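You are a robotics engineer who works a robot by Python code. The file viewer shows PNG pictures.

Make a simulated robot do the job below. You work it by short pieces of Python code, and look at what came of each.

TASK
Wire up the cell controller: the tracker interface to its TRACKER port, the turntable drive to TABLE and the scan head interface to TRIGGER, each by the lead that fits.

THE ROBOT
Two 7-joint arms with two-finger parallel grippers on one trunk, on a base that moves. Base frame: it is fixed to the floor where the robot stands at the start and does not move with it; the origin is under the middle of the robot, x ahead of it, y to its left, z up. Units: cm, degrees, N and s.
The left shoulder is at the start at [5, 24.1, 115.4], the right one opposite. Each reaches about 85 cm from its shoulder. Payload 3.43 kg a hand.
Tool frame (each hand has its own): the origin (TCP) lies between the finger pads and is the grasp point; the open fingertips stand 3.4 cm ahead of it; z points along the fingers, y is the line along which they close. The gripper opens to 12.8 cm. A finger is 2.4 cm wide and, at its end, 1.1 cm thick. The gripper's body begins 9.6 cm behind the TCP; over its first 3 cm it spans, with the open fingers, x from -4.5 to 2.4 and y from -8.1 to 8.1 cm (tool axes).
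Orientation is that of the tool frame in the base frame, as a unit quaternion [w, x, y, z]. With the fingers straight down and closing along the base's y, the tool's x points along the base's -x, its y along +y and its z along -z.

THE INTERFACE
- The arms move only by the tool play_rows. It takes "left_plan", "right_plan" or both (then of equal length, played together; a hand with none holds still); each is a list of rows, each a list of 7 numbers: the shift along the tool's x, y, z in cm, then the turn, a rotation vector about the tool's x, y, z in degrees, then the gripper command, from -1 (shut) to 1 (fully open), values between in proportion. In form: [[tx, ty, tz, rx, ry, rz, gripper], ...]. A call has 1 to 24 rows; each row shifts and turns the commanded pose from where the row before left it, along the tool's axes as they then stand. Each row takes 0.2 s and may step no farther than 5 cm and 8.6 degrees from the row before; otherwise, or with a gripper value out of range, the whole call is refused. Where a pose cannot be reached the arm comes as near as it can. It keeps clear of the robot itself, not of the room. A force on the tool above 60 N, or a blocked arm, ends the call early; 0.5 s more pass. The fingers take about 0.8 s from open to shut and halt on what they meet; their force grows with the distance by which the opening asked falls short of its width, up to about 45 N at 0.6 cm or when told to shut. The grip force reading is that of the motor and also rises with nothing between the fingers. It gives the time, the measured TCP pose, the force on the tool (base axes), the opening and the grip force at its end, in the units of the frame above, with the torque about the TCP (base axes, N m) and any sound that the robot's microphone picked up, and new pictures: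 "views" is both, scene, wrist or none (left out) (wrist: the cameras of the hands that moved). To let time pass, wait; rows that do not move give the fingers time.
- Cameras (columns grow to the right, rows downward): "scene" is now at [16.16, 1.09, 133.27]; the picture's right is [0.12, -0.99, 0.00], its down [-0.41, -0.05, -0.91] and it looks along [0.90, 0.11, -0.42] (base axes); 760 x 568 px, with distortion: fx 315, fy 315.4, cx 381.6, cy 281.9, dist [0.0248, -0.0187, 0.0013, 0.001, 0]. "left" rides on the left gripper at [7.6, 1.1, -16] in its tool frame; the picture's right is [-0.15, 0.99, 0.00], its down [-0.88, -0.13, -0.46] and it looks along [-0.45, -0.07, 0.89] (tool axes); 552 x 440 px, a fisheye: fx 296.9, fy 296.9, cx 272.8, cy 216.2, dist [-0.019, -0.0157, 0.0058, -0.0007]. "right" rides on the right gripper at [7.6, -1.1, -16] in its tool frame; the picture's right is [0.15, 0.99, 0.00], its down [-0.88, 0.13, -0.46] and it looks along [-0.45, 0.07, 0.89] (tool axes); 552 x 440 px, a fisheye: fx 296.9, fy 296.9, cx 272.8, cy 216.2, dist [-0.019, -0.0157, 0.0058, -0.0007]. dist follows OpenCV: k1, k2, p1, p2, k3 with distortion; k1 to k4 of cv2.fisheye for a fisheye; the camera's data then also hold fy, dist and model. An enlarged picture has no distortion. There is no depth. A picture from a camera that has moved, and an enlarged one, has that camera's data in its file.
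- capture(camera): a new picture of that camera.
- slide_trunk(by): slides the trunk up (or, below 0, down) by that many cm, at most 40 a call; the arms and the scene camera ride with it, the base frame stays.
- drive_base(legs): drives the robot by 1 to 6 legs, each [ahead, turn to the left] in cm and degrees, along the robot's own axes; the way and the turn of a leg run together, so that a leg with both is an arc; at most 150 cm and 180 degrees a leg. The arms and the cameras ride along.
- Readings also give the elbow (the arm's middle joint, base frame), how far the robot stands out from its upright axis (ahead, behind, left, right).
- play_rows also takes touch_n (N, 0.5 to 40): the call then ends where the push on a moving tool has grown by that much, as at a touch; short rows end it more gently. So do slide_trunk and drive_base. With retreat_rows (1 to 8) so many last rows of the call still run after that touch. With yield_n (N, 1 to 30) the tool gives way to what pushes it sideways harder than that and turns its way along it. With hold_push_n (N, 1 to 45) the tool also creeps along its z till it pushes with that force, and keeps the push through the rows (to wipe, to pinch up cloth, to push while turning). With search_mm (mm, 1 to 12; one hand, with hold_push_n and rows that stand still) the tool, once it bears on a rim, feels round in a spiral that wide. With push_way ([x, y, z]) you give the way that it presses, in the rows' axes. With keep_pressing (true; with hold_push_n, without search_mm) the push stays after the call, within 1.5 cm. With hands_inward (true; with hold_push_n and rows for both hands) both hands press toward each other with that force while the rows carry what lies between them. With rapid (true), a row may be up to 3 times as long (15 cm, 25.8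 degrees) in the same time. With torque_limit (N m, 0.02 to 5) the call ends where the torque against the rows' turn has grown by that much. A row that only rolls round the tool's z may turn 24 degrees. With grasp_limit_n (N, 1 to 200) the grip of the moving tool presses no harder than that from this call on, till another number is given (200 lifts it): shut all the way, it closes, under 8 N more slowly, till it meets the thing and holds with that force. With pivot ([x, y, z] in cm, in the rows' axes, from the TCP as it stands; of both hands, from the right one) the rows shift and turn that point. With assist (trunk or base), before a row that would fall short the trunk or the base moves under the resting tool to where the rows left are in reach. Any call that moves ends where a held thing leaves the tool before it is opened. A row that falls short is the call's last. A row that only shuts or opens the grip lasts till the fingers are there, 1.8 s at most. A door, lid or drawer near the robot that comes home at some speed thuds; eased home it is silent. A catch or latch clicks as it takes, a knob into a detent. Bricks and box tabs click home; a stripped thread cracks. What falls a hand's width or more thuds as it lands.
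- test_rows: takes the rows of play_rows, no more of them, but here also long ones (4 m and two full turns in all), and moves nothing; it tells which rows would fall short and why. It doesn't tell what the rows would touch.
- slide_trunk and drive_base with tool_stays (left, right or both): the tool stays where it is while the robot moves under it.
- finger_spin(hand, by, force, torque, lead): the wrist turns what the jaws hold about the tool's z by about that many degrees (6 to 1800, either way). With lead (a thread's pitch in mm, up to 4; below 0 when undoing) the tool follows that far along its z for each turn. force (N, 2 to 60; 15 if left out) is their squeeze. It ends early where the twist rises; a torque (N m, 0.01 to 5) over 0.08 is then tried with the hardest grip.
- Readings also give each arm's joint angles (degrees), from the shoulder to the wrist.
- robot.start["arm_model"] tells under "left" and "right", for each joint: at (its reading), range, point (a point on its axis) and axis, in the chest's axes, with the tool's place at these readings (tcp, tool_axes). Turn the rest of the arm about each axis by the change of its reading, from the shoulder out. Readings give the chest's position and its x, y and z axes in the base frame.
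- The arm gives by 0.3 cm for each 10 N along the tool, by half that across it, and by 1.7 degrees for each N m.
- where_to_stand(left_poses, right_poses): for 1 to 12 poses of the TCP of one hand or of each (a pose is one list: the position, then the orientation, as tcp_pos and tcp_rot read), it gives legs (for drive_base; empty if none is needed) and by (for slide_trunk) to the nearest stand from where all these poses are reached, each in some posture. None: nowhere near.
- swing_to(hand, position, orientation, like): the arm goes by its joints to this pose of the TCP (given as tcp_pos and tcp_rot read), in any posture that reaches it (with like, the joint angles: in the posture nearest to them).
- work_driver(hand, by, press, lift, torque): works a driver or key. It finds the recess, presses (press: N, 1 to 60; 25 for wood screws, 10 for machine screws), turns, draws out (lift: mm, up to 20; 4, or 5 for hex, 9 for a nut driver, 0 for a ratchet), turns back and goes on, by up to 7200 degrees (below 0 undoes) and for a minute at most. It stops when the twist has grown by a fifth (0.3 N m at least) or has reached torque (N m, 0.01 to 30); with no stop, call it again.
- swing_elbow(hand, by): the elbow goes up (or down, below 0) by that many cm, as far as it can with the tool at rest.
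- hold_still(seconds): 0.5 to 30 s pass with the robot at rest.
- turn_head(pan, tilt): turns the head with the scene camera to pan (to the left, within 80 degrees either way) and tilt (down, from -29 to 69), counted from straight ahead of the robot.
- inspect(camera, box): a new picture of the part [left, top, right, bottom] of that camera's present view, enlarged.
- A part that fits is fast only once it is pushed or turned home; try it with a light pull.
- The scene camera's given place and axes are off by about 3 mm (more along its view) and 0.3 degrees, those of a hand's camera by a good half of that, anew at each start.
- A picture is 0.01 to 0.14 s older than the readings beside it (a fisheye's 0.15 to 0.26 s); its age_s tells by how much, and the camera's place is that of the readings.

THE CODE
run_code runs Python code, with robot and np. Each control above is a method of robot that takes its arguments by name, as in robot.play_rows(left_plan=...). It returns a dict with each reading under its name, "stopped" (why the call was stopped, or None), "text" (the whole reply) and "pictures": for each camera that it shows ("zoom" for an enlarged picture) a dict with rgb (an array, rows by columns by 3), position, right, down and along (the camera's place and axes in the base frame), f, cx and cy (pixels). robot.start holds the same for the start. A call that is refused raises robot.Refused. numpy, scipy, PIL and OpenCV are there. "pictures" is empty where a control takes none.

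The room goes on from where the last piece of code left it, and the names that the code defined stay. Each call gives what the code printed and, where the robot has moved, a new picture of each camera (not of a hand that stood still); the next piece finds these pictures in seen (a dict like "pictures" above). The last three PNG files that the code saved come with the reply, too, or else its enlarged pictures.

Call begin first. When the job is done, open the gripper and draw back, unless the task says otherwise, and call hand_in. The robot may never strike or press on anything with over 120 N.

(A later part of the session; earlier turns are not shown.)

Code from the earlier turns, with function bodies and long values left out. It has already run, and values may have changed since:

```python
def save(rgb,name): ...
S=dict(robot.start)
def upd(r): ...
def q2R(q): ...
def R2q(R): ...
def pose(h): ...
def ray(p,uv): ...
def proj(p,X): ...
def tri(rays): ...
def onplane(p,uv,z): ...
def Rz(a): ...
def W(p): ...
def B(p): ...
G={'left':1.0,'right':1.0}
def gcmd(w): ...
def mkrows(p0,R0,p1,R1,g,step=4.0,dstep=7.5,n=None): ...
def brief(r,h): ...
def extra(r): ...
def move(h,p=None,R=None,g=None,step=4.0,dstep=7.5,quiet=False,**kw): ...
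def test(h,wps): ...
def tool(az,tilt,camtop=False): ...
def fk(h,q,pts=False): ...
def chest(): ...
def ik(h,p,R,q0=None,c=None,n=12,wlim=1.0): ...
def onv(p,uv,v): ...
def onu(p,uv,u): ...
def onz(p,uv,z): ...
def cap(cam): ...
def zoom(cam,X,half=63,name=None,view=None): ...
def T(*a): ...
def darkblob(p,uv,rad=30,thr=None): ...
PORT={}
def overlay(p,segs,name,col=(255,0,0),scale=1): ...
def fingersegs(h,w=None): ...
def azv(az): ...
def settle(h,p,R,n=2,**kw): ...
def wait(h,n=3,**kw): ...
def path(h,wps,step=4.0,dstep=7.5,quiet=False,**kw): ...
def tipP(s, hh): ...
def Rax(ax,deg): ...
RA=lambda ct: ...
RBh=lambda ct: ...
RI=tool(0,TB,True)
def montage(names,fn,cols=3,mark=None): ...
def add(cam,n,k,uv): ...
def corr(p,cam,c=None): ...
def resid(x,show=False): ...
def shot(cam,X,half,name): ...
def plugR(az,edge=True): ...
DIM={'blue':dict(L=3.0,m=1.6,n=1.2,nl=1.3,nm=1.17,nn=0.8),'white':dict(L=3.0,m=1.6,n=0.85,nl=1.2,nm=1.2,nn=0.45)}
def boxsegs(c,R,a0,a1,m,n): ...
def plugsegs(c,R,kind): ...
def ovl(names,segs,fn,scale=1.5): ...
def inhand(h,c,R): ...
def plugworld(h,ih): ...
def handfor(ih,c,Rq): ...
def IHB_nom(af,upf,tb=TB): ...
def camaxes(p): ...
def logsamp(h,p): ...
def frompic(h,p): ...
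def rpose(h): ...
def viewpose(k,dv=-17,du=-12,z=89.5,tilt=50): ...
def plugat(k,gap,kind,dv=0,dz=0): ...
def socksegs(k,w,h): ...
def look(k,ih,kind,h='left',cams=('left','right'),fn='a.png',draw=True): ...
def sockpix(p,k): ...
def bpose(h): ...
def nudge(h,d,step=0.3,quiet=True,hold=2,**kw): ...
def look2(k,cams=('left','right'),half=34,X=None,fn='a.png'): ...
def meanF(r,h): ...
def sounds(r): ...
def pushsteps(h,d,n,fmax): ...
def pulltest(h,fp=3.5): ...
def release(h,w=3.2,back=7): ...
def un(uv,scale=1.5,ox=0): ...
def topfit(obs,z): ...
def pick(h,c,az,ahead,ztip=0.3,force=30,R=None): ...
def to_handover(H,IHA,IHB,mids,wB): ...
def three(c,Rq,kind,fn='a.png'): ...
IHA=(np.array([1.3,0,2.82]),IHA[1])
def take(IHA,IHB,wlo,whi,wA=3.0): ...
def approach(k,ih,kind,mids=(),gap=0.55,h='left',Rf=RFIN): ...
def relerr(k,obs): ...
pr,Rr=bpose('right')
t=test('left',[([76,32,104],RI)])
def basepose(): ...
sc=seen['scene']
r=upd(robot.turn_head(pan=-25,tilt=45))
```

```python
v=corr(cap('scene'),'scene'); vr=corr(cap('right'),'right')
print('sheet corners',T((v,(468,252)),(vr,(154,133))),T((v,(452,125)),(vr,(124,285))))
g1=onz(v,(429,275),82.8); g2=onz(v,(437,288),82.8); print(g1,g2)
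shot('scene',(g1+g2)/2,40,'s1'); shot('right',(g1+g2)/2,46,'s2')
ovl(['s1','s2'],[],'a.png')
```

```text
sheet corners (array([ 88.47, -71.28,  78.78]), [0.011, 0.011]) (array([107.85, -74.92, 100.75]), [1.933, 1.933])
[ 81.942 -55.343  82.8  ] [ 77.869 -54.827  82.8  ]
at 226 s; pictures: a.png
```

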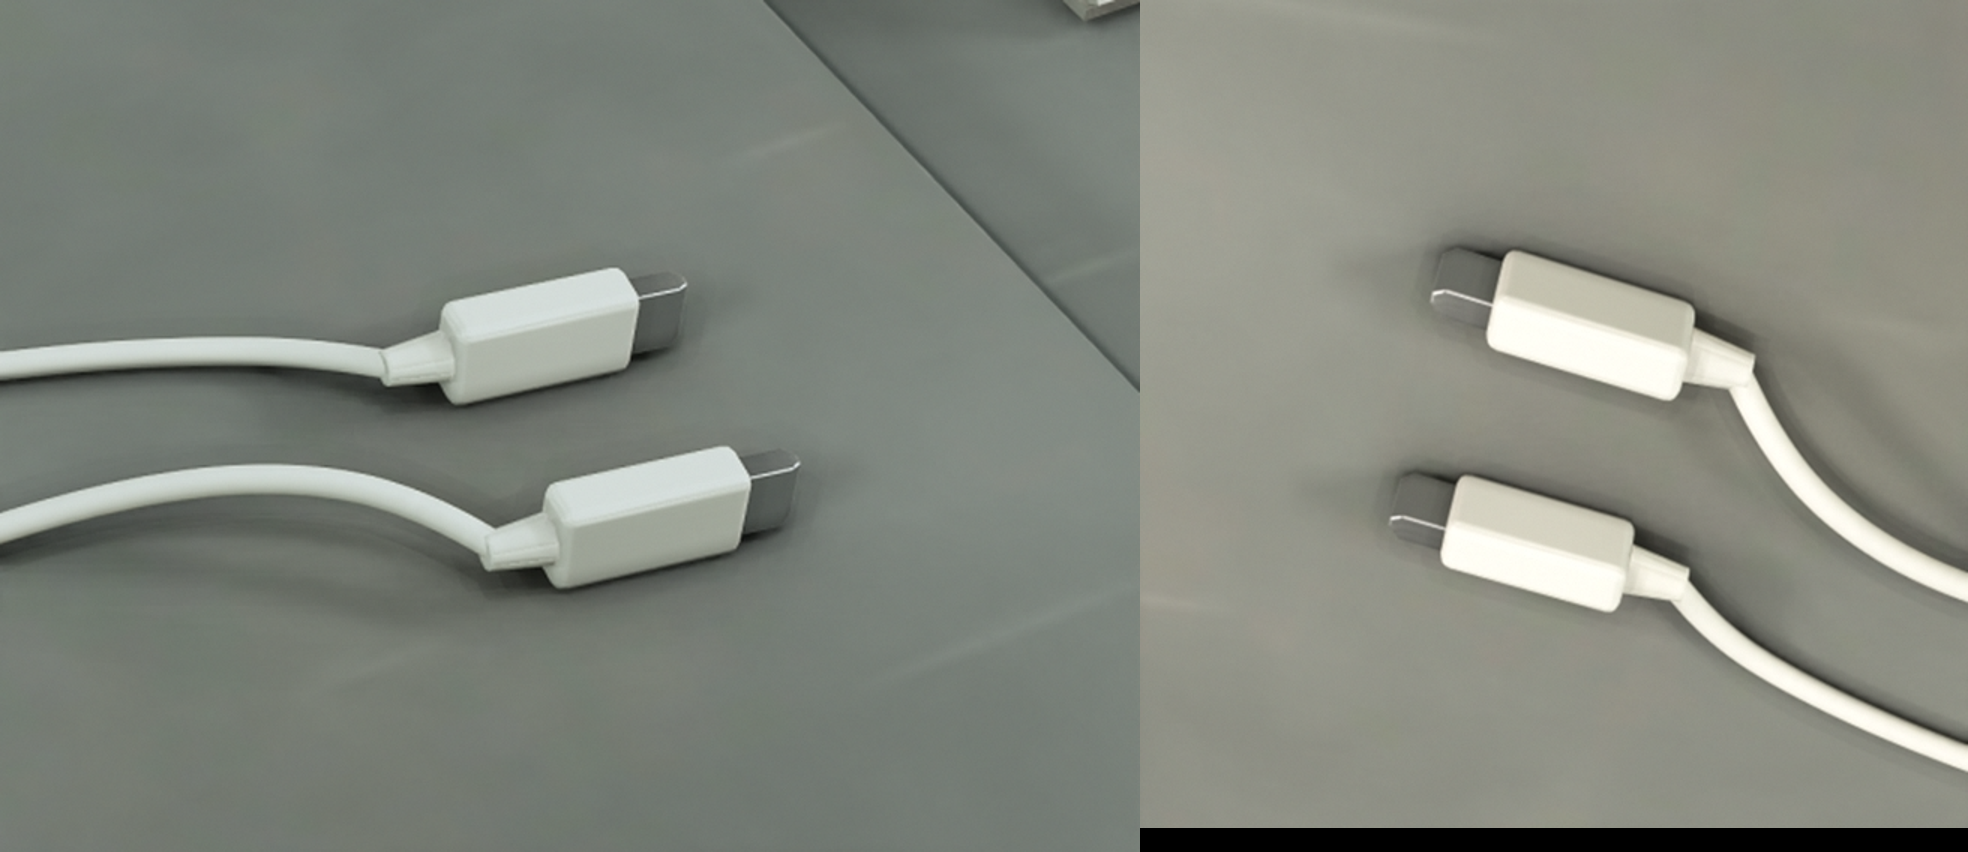

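```python
for nm,a,b in [('top front far',(613,269),(1446,566)),('top front near',(638,297),(1449,523)),('top rear far',(443,305),(1614,609)),('top rear near',(466,338),(1625,566)),('bottom front near',(629,365),(1461,477)),('nose tip top near',(686,283),(1392,519))]:
    print(nm,T(('s1',un(a)),('s2',un(b,ox=1140))))
c,az=topfit([('s1',(454,321),(626,282),0),('s2',(1621,588),(1445,544),1140)],83.55)
Rp=tool(az,0,False)
hp=c+1.38*azv(az); hp[2]=91
t=test('right',[([76,-52,98],tool(az/2,10)),(hp,Rp),(hp-[0,0,5.3],Rp)])
if 'every' in t['text']:
    r=path('right',[([76,-52,98],tool(az/2,10),gcmd(2.8)),(hp,Rp)]); wait('right',2)
    c[2]=82.8; shot('right',c,46,'s2'); shot('scene',c,40,'s1')
    DIM['white']=dict(L=2.9,m=1.6,n=0.95,nl=0.95,nm=1.2,nn=0.45)
    ovl(['s1','s2'],plugsegs(c,plugR(az),'white'),'a.png')
```

```text
top front far (array([ 82.01, -56.76,  83.6 ]), [0.039, 0.039])
top front near (array([ 81.21, -56.73,  83.66]), [0.007, 0.007])
top rear far (array([ 82.35, -53.98,  83.64]), [0.014, 0.014])
top rear near (array([ 81.47, -53.87,  83.72]), [0.014, 0.014])
bottom front near (array([ 81.21, -56.73,  82.3 ]), [0.048, 0.048])
nose tip top near (array([ 81.35, -57.66,  83.52]), [0.038, 0.038])
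s1 [ 81.86 -55.41  83.55] -97.2 len 2.83
s2 [ 81.85 -55.35  83.55] -96.3 len 2.9
every row is in reach
right t 229.3 pos [ 81.59 -56.76  91.16] z [ 0.002  0.001 -1.   ] x [0.117 0.993 0.001] F [-0.8  0.2  0.1] open 2.81 gf 0.1 J [88.7, 48.8, -89.8, 73.9, 89.3, -88.9, 121.6] stopped: None
   >> right joints allow a turn about the tool's z of: [50.0, -290.0]
at 230 s; pictures: scene, right, a.png
```

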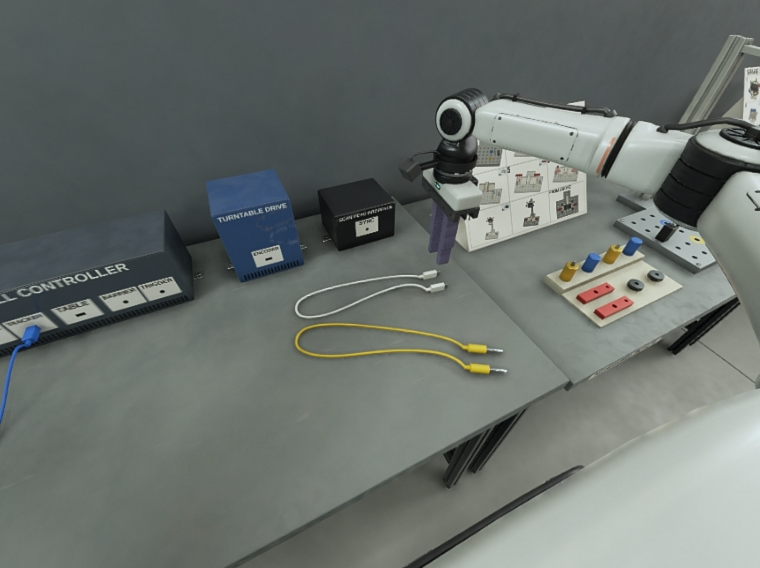

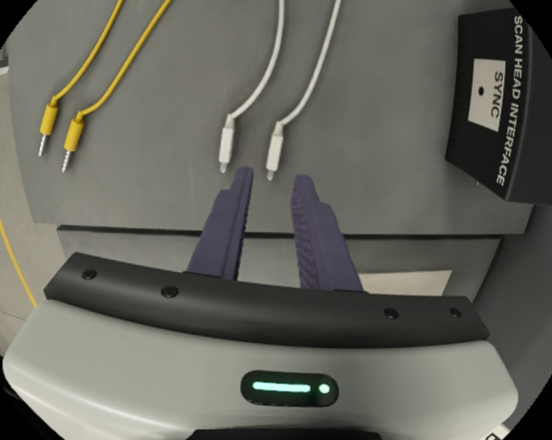

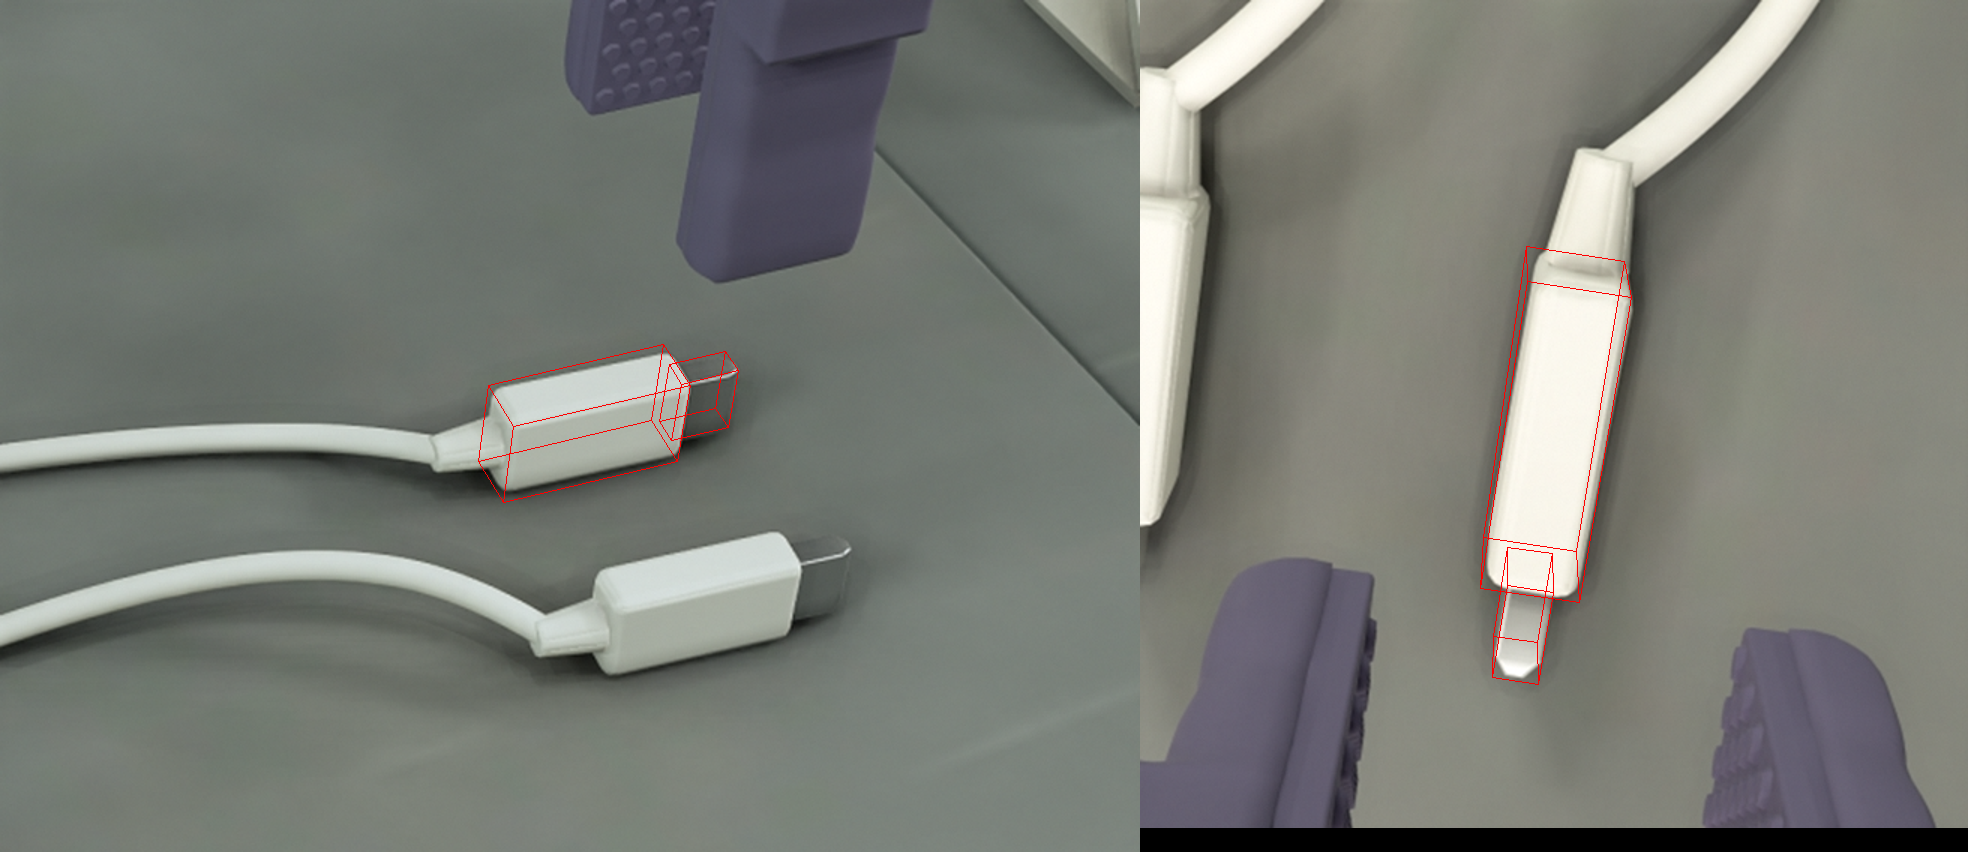

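```python
DIM['white'].update(L=2.85,m=1.55,n=0.9,nl=0.92)
ih=pick('right',c,az,1.4)
IHA=(np.array([ih[0][0],0,ih[0][2]]),IHA[1]); IHB=IHB_nom(ih[0][0]-1.15-0.03,-0.05)
if 0.7<S['right_opening']<1.1:
    ok=to_handover(np.array([78,-16,94.]),IHA,IHB,[([81,-48,94],plugR(-75)),([80,-33,95],Rax(azv(-40),20)@plugR(-40))],3.2)
    r=upd(robot.turn_head(pan=0,tilt=45))
    if ok: c,Rq=plugworld('right',IHA); three(c,Rq,'white')
```

```text
settled right [ 81.76 -56.93  87.87] err [ 0.08 -0.16 -0.03] [ 0.16  0.17 -0.34]
right t 232.8 pos [ 81.54 -56.69  85.77] z [-0.009 -0.005 -1.   ] x [ 0.113  0.994 -0.006] F [ 0.1 -0.9  0.4] open 2.81 gf 0.0 J [82.9, 47.6, -90.4, 72.2, 87.1, -83.8, 121.1] stopped: None
   >> right joints allow a turn about the tool's z of: [50.0, -290.0]
right t 234.6 pos [ 81.54 -56.68  85.77] z [-0.007 -0.007 -1.   ] x [ 0.115  0.993 -0.008] F [ 0.5 -1.1 -0.8] open 0.76 gf 33.8 J [82.9, 47.7, -90.3, 72.3, 87.0, -83.8, 121.2] stopped: None
[1.355 0.177 2.955]
every row is in reach
right t 240.7 pos [ 79.14 -18.21  96.02] z [ 0.001  0.711 -0.704] x [-1.     0.002  0.001] F [ 0.2 -0.9 -0.7] open 0.76 gf 33.9 J [75.1, 25.9, -73.5, 81.7, 104.2, -62.2, 47.4] stopped: None
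   >> right joints allow a turn about the tool's z of: [130.0, -220.0]
every row is in reach
left t 242.9 pos [ 71.88 -10.35 100.27] z [ 0.501 -0.611 -0.613] x [0.865 0.351 0.357] F [ 0.2  0.6 -0.2] open 3.15 gf 0.1 J [40.5, 54.9, -35.7, 132.2, -113.2, 63.2, 74.2] stopped: None
   >> left joints allow a turn about the tool's z of: [250.0, -130.0]
at 246 s; pictures: scene, right, left, a.png
```

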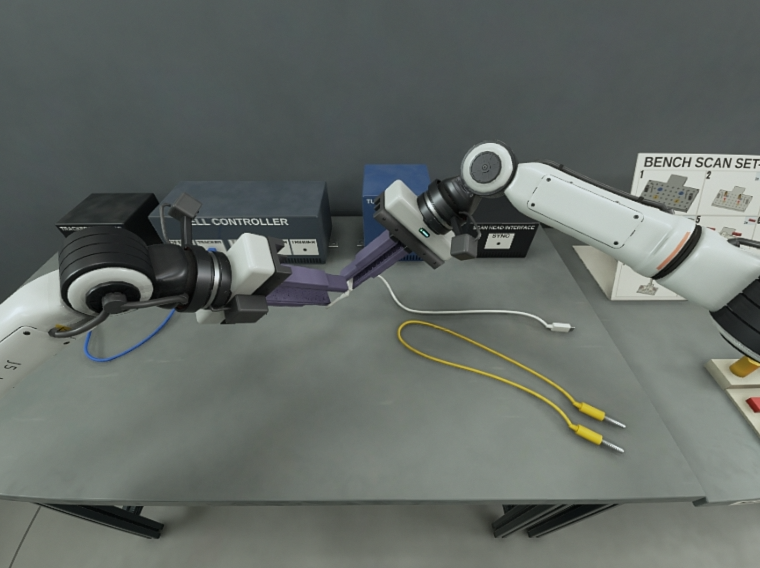

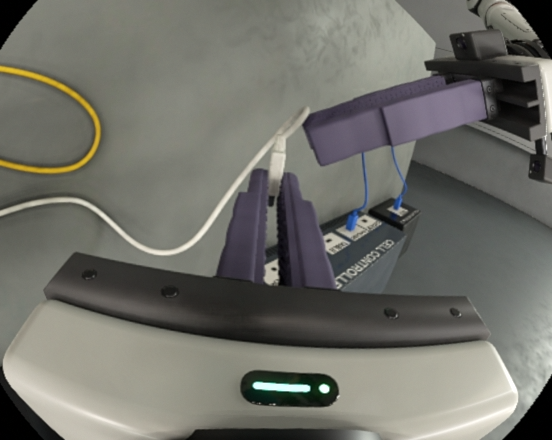

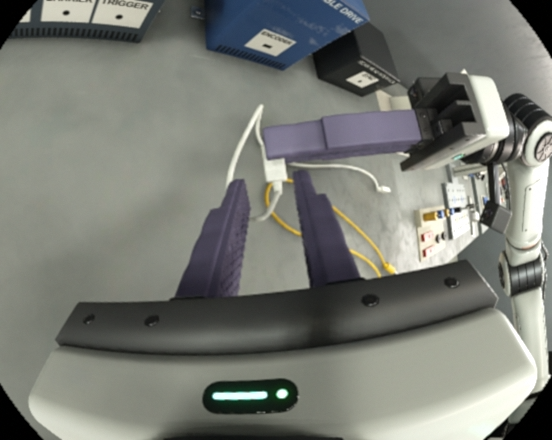

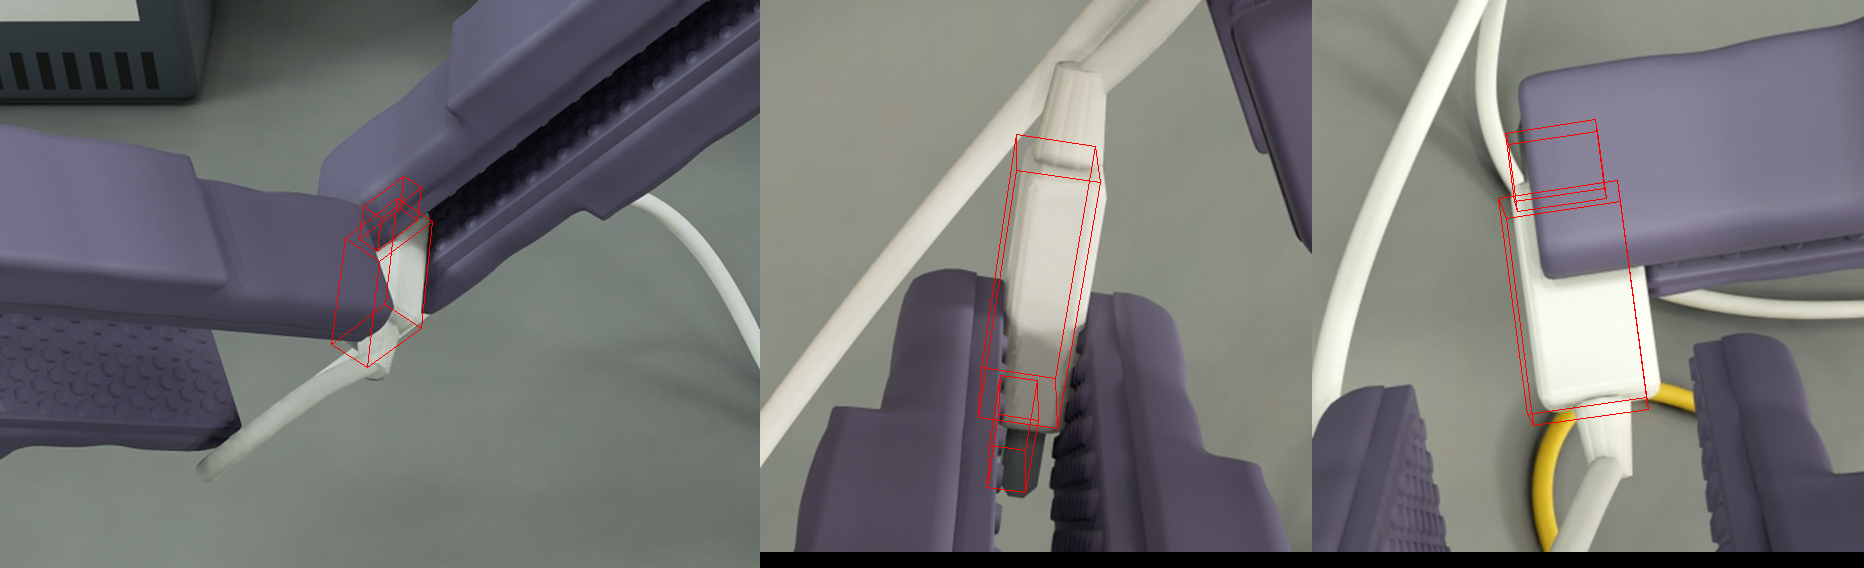

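```python
IHA=(np.array([1.27,0,2.85]),IHA[1]); IHB=IHB_nom(0.1,-0.05)
def take_in(IHA,IHB):
    c,Rq=plugworld('right',IHA); pB,RB_=handfor(IHB,c,Rq)
    r=move('left',pB,RB_,step=0.4,touch_n=3); wait('left',1)
    c,Rq=plugworld('right',IHA); pB,RB_=handfor(IHB,c,Rq); e=RB_.T@(bpose('left')[0]-pB); print('err',e.round(2))
    three(c,Rq,None)
def take_close(IHA,wlo,whi,wA=2.8):
    G['left']=-1
    r=wait('left',1,grasp_limit_n=40); r=wait('left',3); brief(r,'left'); brief(r,'right')
    c,Rq=plugworld('right',IHA); ih=inhand('left',c,Rq); print(ih)
    if not wlo<S['left_opening']<whi: return None
    G['right']=gcmd(wA); r=wait('right',1); r=wait('right',2)
    p,R=bpose('right'); r=move('right',p-7*R[:,2],R,step=1.0,quiet=True); wait('right',1)
    return (np.array([ih[0][0],0,ih[0][2]]),ih[1])
take_in(IHA,IHB)
```

```text
left t 247.8 pos [ 75.26 -14.42  95.5 ] z [ 0.492 -0.615 -0.616] x [0.871 0.342 0.354] F [ 0.6 -0.6 -0.4] open 3.15 gf 0.1 J [40.0, 44.2, -43.0, 123.2, -123.1, 61.4, 71.7] stopped: None
   >> left joints allow a turn about the tool's z of: [320.0, -140.0]
err [-0.1  -0.11  0.04]
at 248 s; pictures: scene, left, a.png
```

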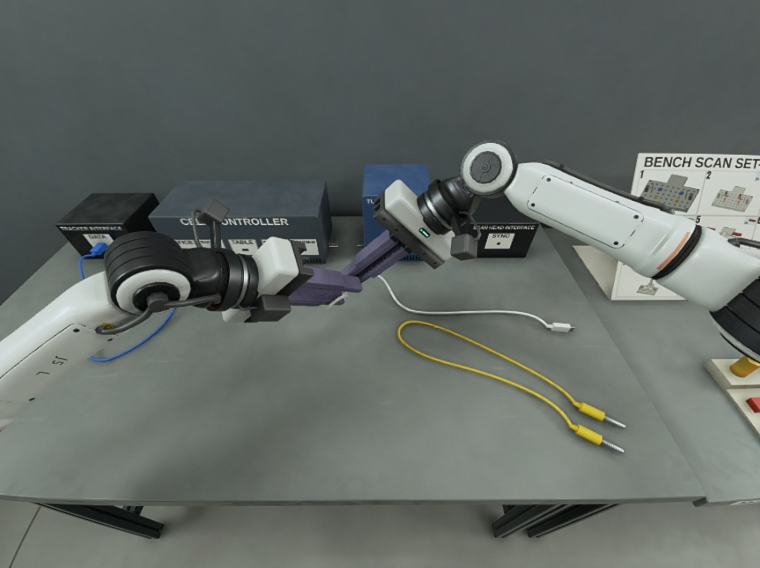

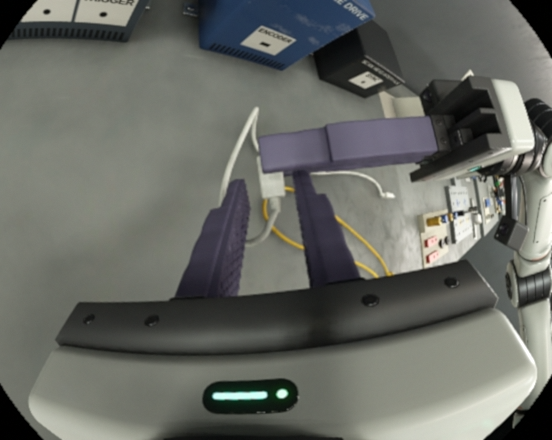

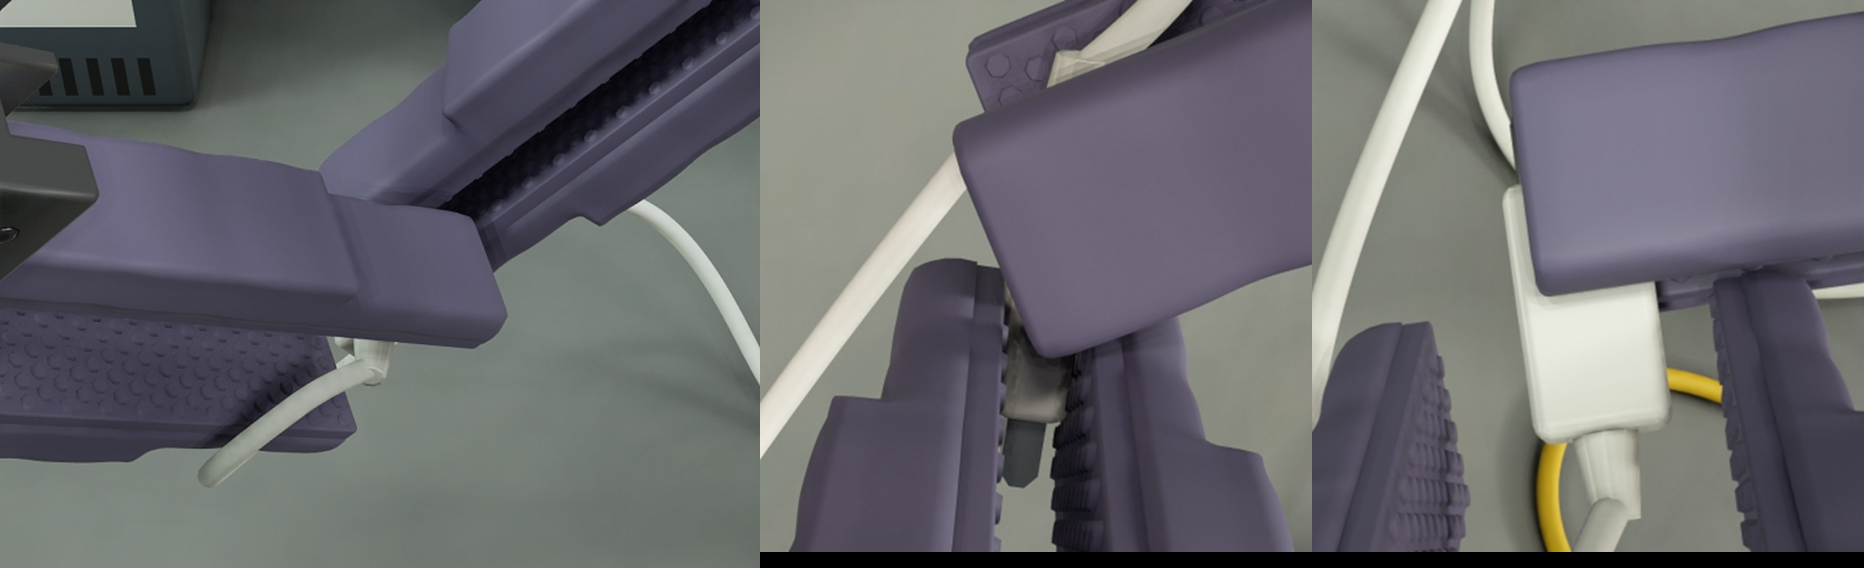

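```python
R=bpose('left')[1]; nudge('left',R@np.array([0.06,0.11,0]),hold=1)
IHB1=take_close(IHA,1.3,1.7)
if IHB1 is not None:
    c,Rq=plugworld('left',IHB1); three(c,Rq,'white')
```

```text
left t 250.4 pos [ 75.35 -14.41  95.64] z [ 0.5   -0.611 -0.614] x [0.866 0.35  0.357] F [ 0.6 -0.4  2.5] open 1.47 gf 40.4 J [39.9, 44.1, -42.9, 123.6, -123.9, 61.6, 72.6] stopped: None
right t 250.4 pos [ 79.18 -18.09  96.01] z [ 0.003  0.71  -0.705] x [-1.     0.005  0.   ] F [ 0.4 -0.1 -2.7] open 0.76 gf 34.0 J [75.2, 25.9, -73.6, 81.9, 103.9, -62.0, 47.8] stopped: None
(array([1.061, 0.004, 3.292]), array([[ 0.864,  0.   , -0.503],
       [-0.   ,  1.   ,  0.   ],
       [ 0.503, -0.   ,  0.864]]))
at 254 s; pictures: scene, right, left, a.png
```

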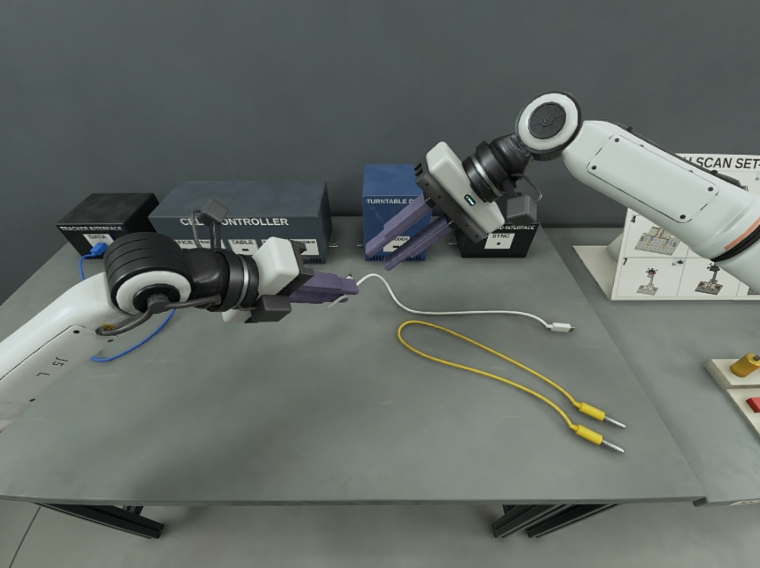

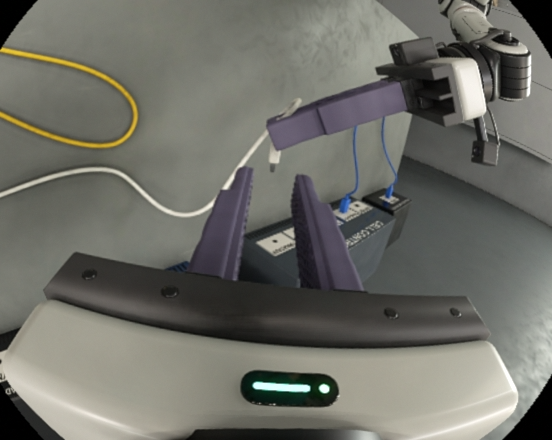

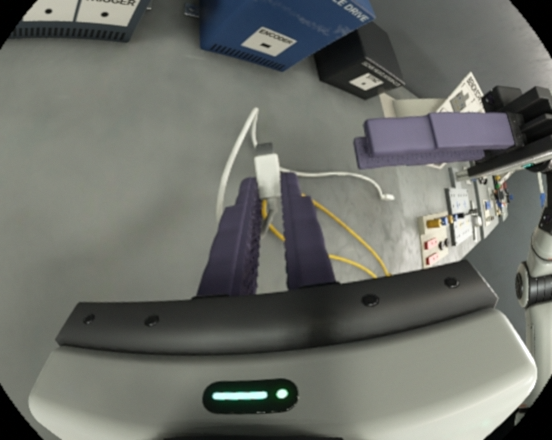

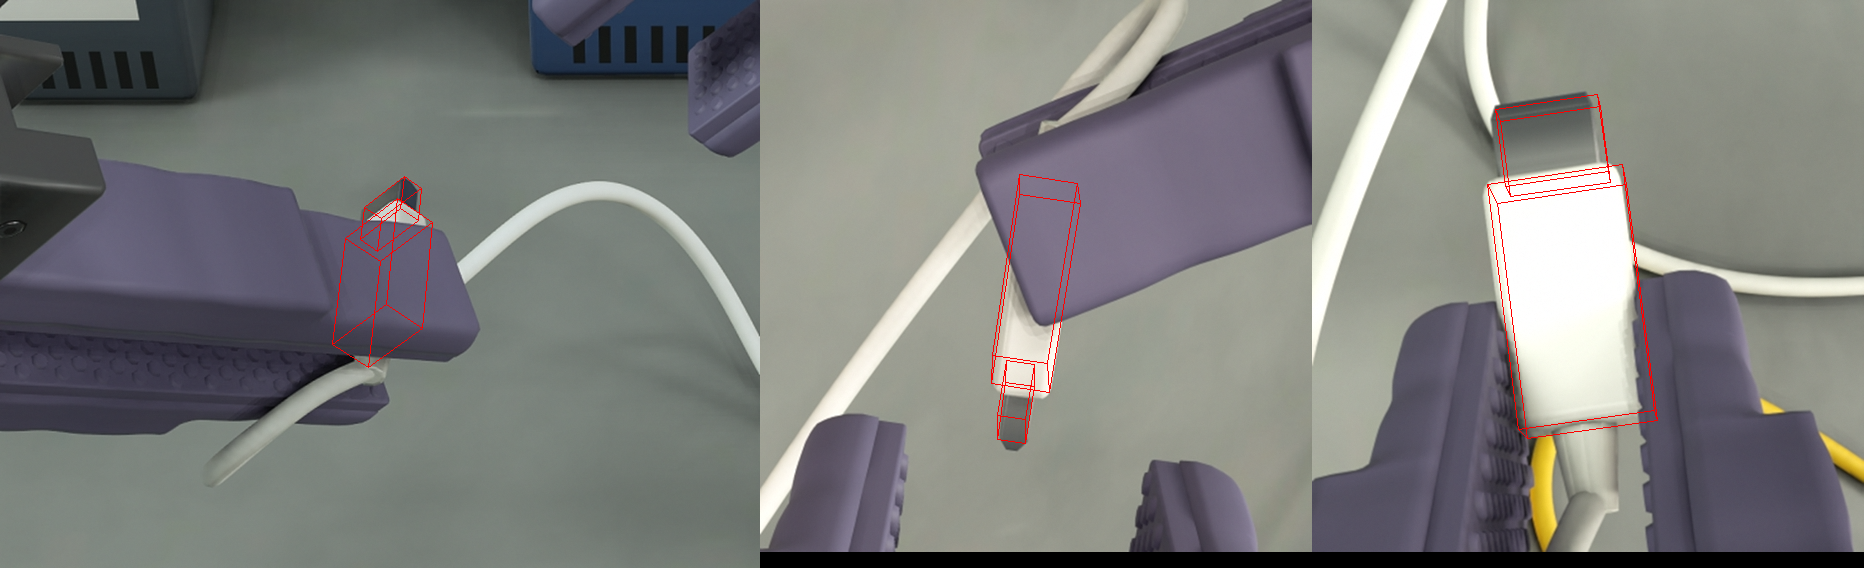

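```python
IHB1=(IHB1[0]+np.array([0.04,0,0.03]),IHB[1])
ok=approach('TABLE',IHB1,'white',mids=[(82,-3,91)])
vp,vR=viewpose('TABLE',dv=-18,du=-12,z=90.3)
t=test('right',[(vp+[0,0,5],vR),(vp,vR)])
if ok and 'every' in t['text']:
    r=path('right',[(vp+[0,0,5],vR,gcmd(7))]); wait('right',1)
    look2('TABLE')
```

```text
every row is in reach
left t 258.2 pos [89.6   8.31 88.62] z [ 0.497  0.    -0.868] x [ 0.868 -0.005  0.497] F [-0.1  0.2  0.2] open 1.47 gf 40.8 J [58.8, 44.9, -55.6, 87.1, -129.1, 74.7, 34.6] stopped: None
   >> left joints allow a turn about the tool's z of: [220.0, -160.0]
left t 259.7 pos [90.47  8.12 89.  ] z [ 0.499 -0.001 -0.866] x [0.866 0.003 0.499] F [0.9 0.5 0. ] open 1.47 gf 41.1 J [59.8, 43.7, -55.6, 85.1, -129.0, 74.5, 34.1] stopped: None
   >> left joints allow a turn about the tool's z of: [220.0, -160.0]
every row is in reach
right t 262.7 pos [83.79 -9.69 95.53] z [ 0.425  0.64  -0.641] x [-0.352 -0.535 -0.768] F [ 0.7 -0.2  0.2] open 7.01 gf 0.0 J [78.9, 15.8, -84.7, 86.3, 64.3, -43.1, 19.4] stopped: None
   >> right joints allow a turn about the tool's z of: [190.0, -360.0]
at 263 s; pictures: scene, right, left, a.png
```

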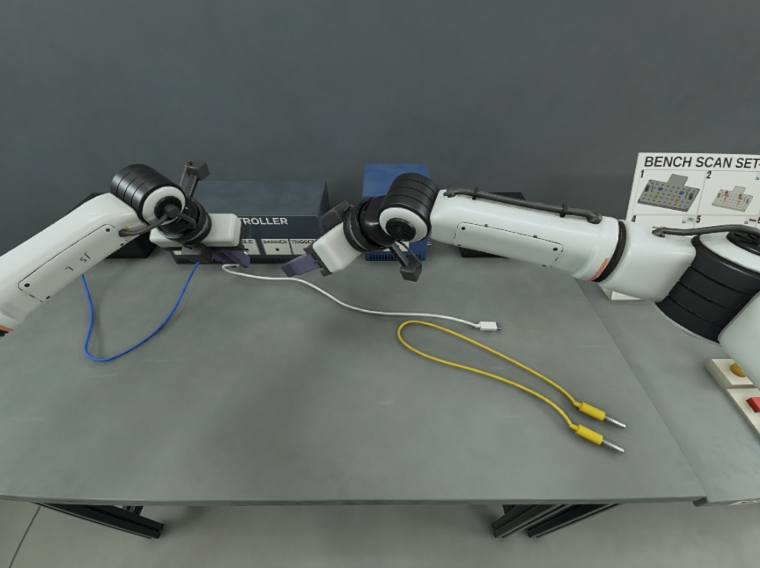

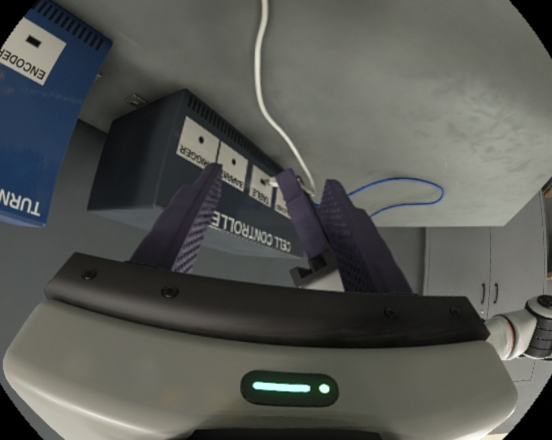

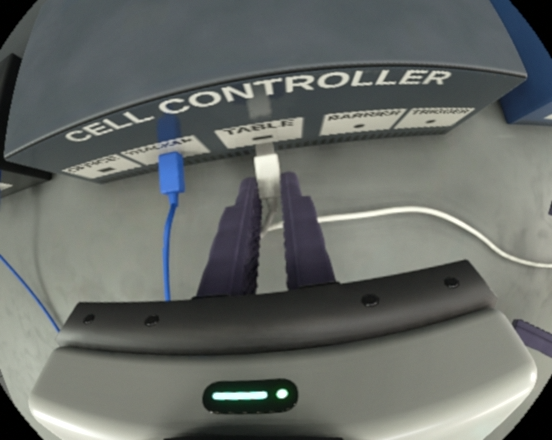

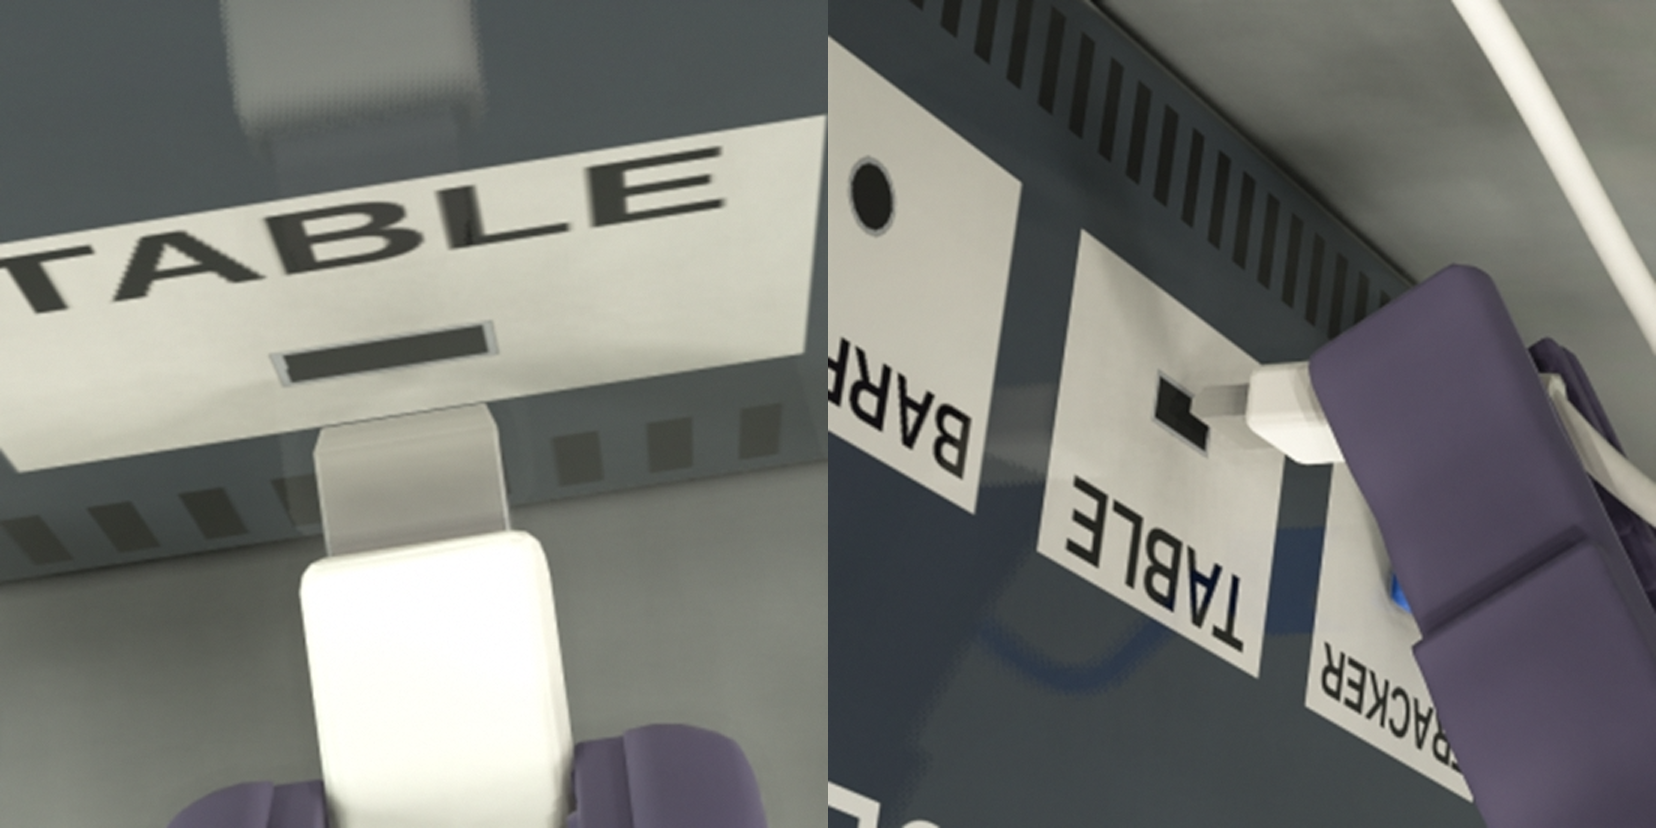

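```python
e,res=relerr('TABLE',[('left',0,(384,353),(0,0,0),(404,416),(0,0,0.08)),('right',828,(1159,396),(0,-0.67,0),(1191,403),(0,-0.55,0))]); print(e,res)
nudge('left',[-e[0]-0.2,-e[1],-e[2]]); look2('TABLE')
```

```text
[-0.491 -0.096  0.112] [0.012, 0.012]
at 264 s; pictures: scene, a.png
```

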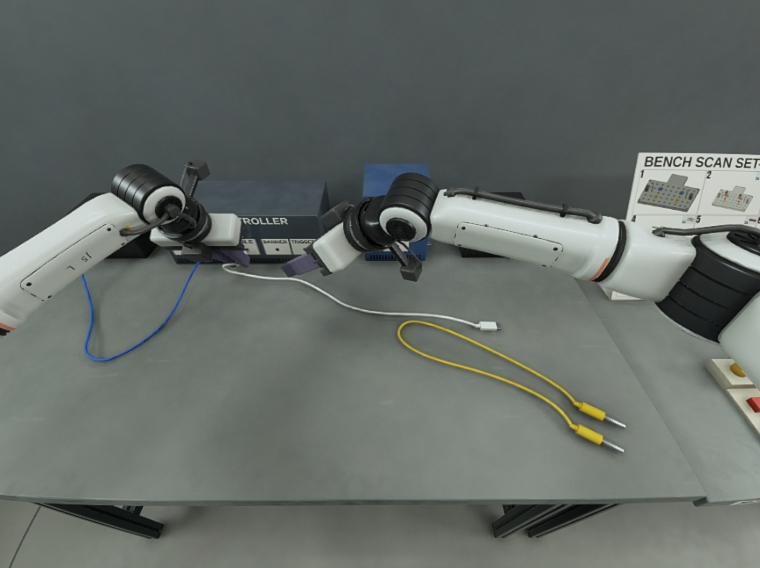

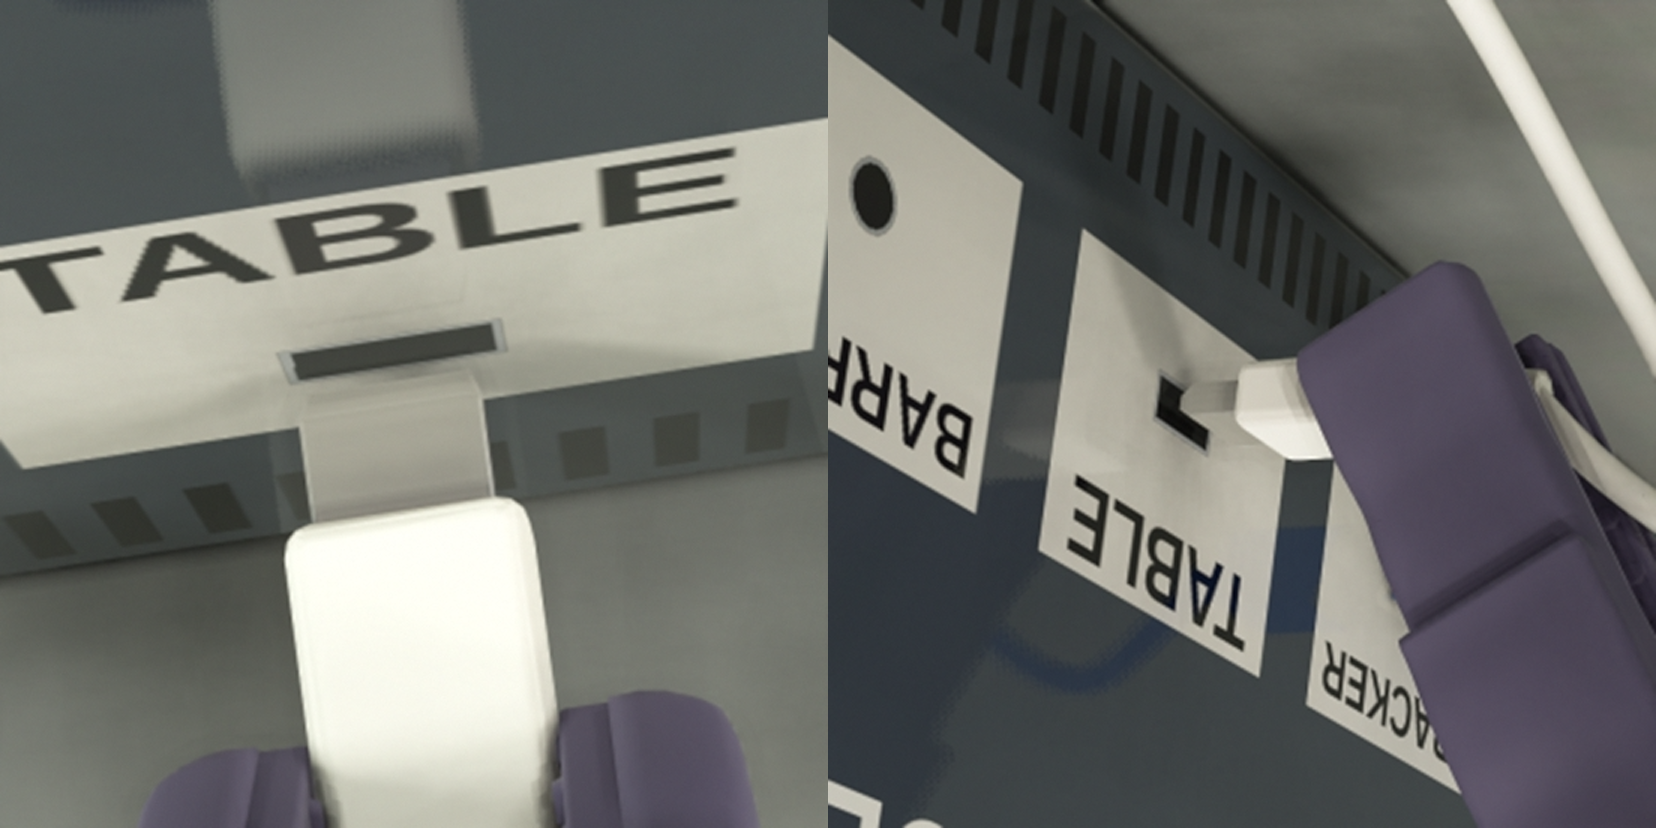

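```python
e,res=relerr('TABLE',[('left',0,(392,351),(0,0,0),(389,381),(0,0,0.08)),('right',828,(1160,396),(0,-0.67,0),(1181,398),(0,-0.55,0))]); print(e,res)
u0=bpose('left')[0]
nudge('left',[0.1,-e[1],-e[2]],hold=1)
r=nudge('left',[1.2,0,0],step=0.1,quiet=False,hold=2,touch_n=5); d=bpose('left')[0]-u0; print(d)
if d[0]+e[0]>0.25: r=pushsteps('left',[0.15,0,0],12,18)
look2('TABLE')
```

```text
[-0.215  0.042 -0.022] [0.001, 0.001]
left t 266.5 pos [91.32  8.19 88.93] z [ 0.493  0.    -0.87 ] x [0.87  0.004 0.493] F [-0.7  0.6 -0.2] open 1.47 gf 40.2 J [61.3, 42.6, -56.7, 82.3, -128.2, 74.1, 33.0] stopped: stopped in row 8 (left hand): the force on the tool changed by as much as was asked; the commanded pose now lies on the row's line, as far along as the tool got
   >> left joints allow a turn about the tool's z of: [210.0, -160.0]
   >> stopped in row 8 (left hand): the force on the tool changed by as much as was asked; the commanded pose now lies on the row's line, as far along as the tool got
[0.592 0.043 0.052]
0 [91.25  8.17 88.89] F [-4.7 -0.5  0.2] open 1.47 [] None
1 [91.3   8.2  88.85] F [-6.3 -0.2  0.1] open 1.47 [] None
2 [91.34  8.13 88.92] F [-7.6 -0.1  0.1] open 1.47 [] None
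3 [91.48  8.15 88.92] F [-9.7 -0.2 -0.4] open 1.47 [] None
4 [91.54  8.09 88.93] F [-10.3   0.3  -0.1] open 1.47 [] None
5 [91.64  8.14 88.91] F [-9.  -0.2  0.2] open 1.47 [] None
6 [91.86  8.27 88.9 ] F [-9.3 -0.5 -0.4] open 1.47 ['heard: snap'] None
7 [91.9   8.27 88.89] F [-10.9  -0.5  -0.1] open 1.47 [] None
8 [91.97  8.12 88.95] F [-15.2  -0.1   0. ] open 1.47 [] None
9 [92.    8.18 88.93] F [-19.9   0.1   0.5] open 1.47 [] None
at 275 s; pictures: scene, left, a.png
```

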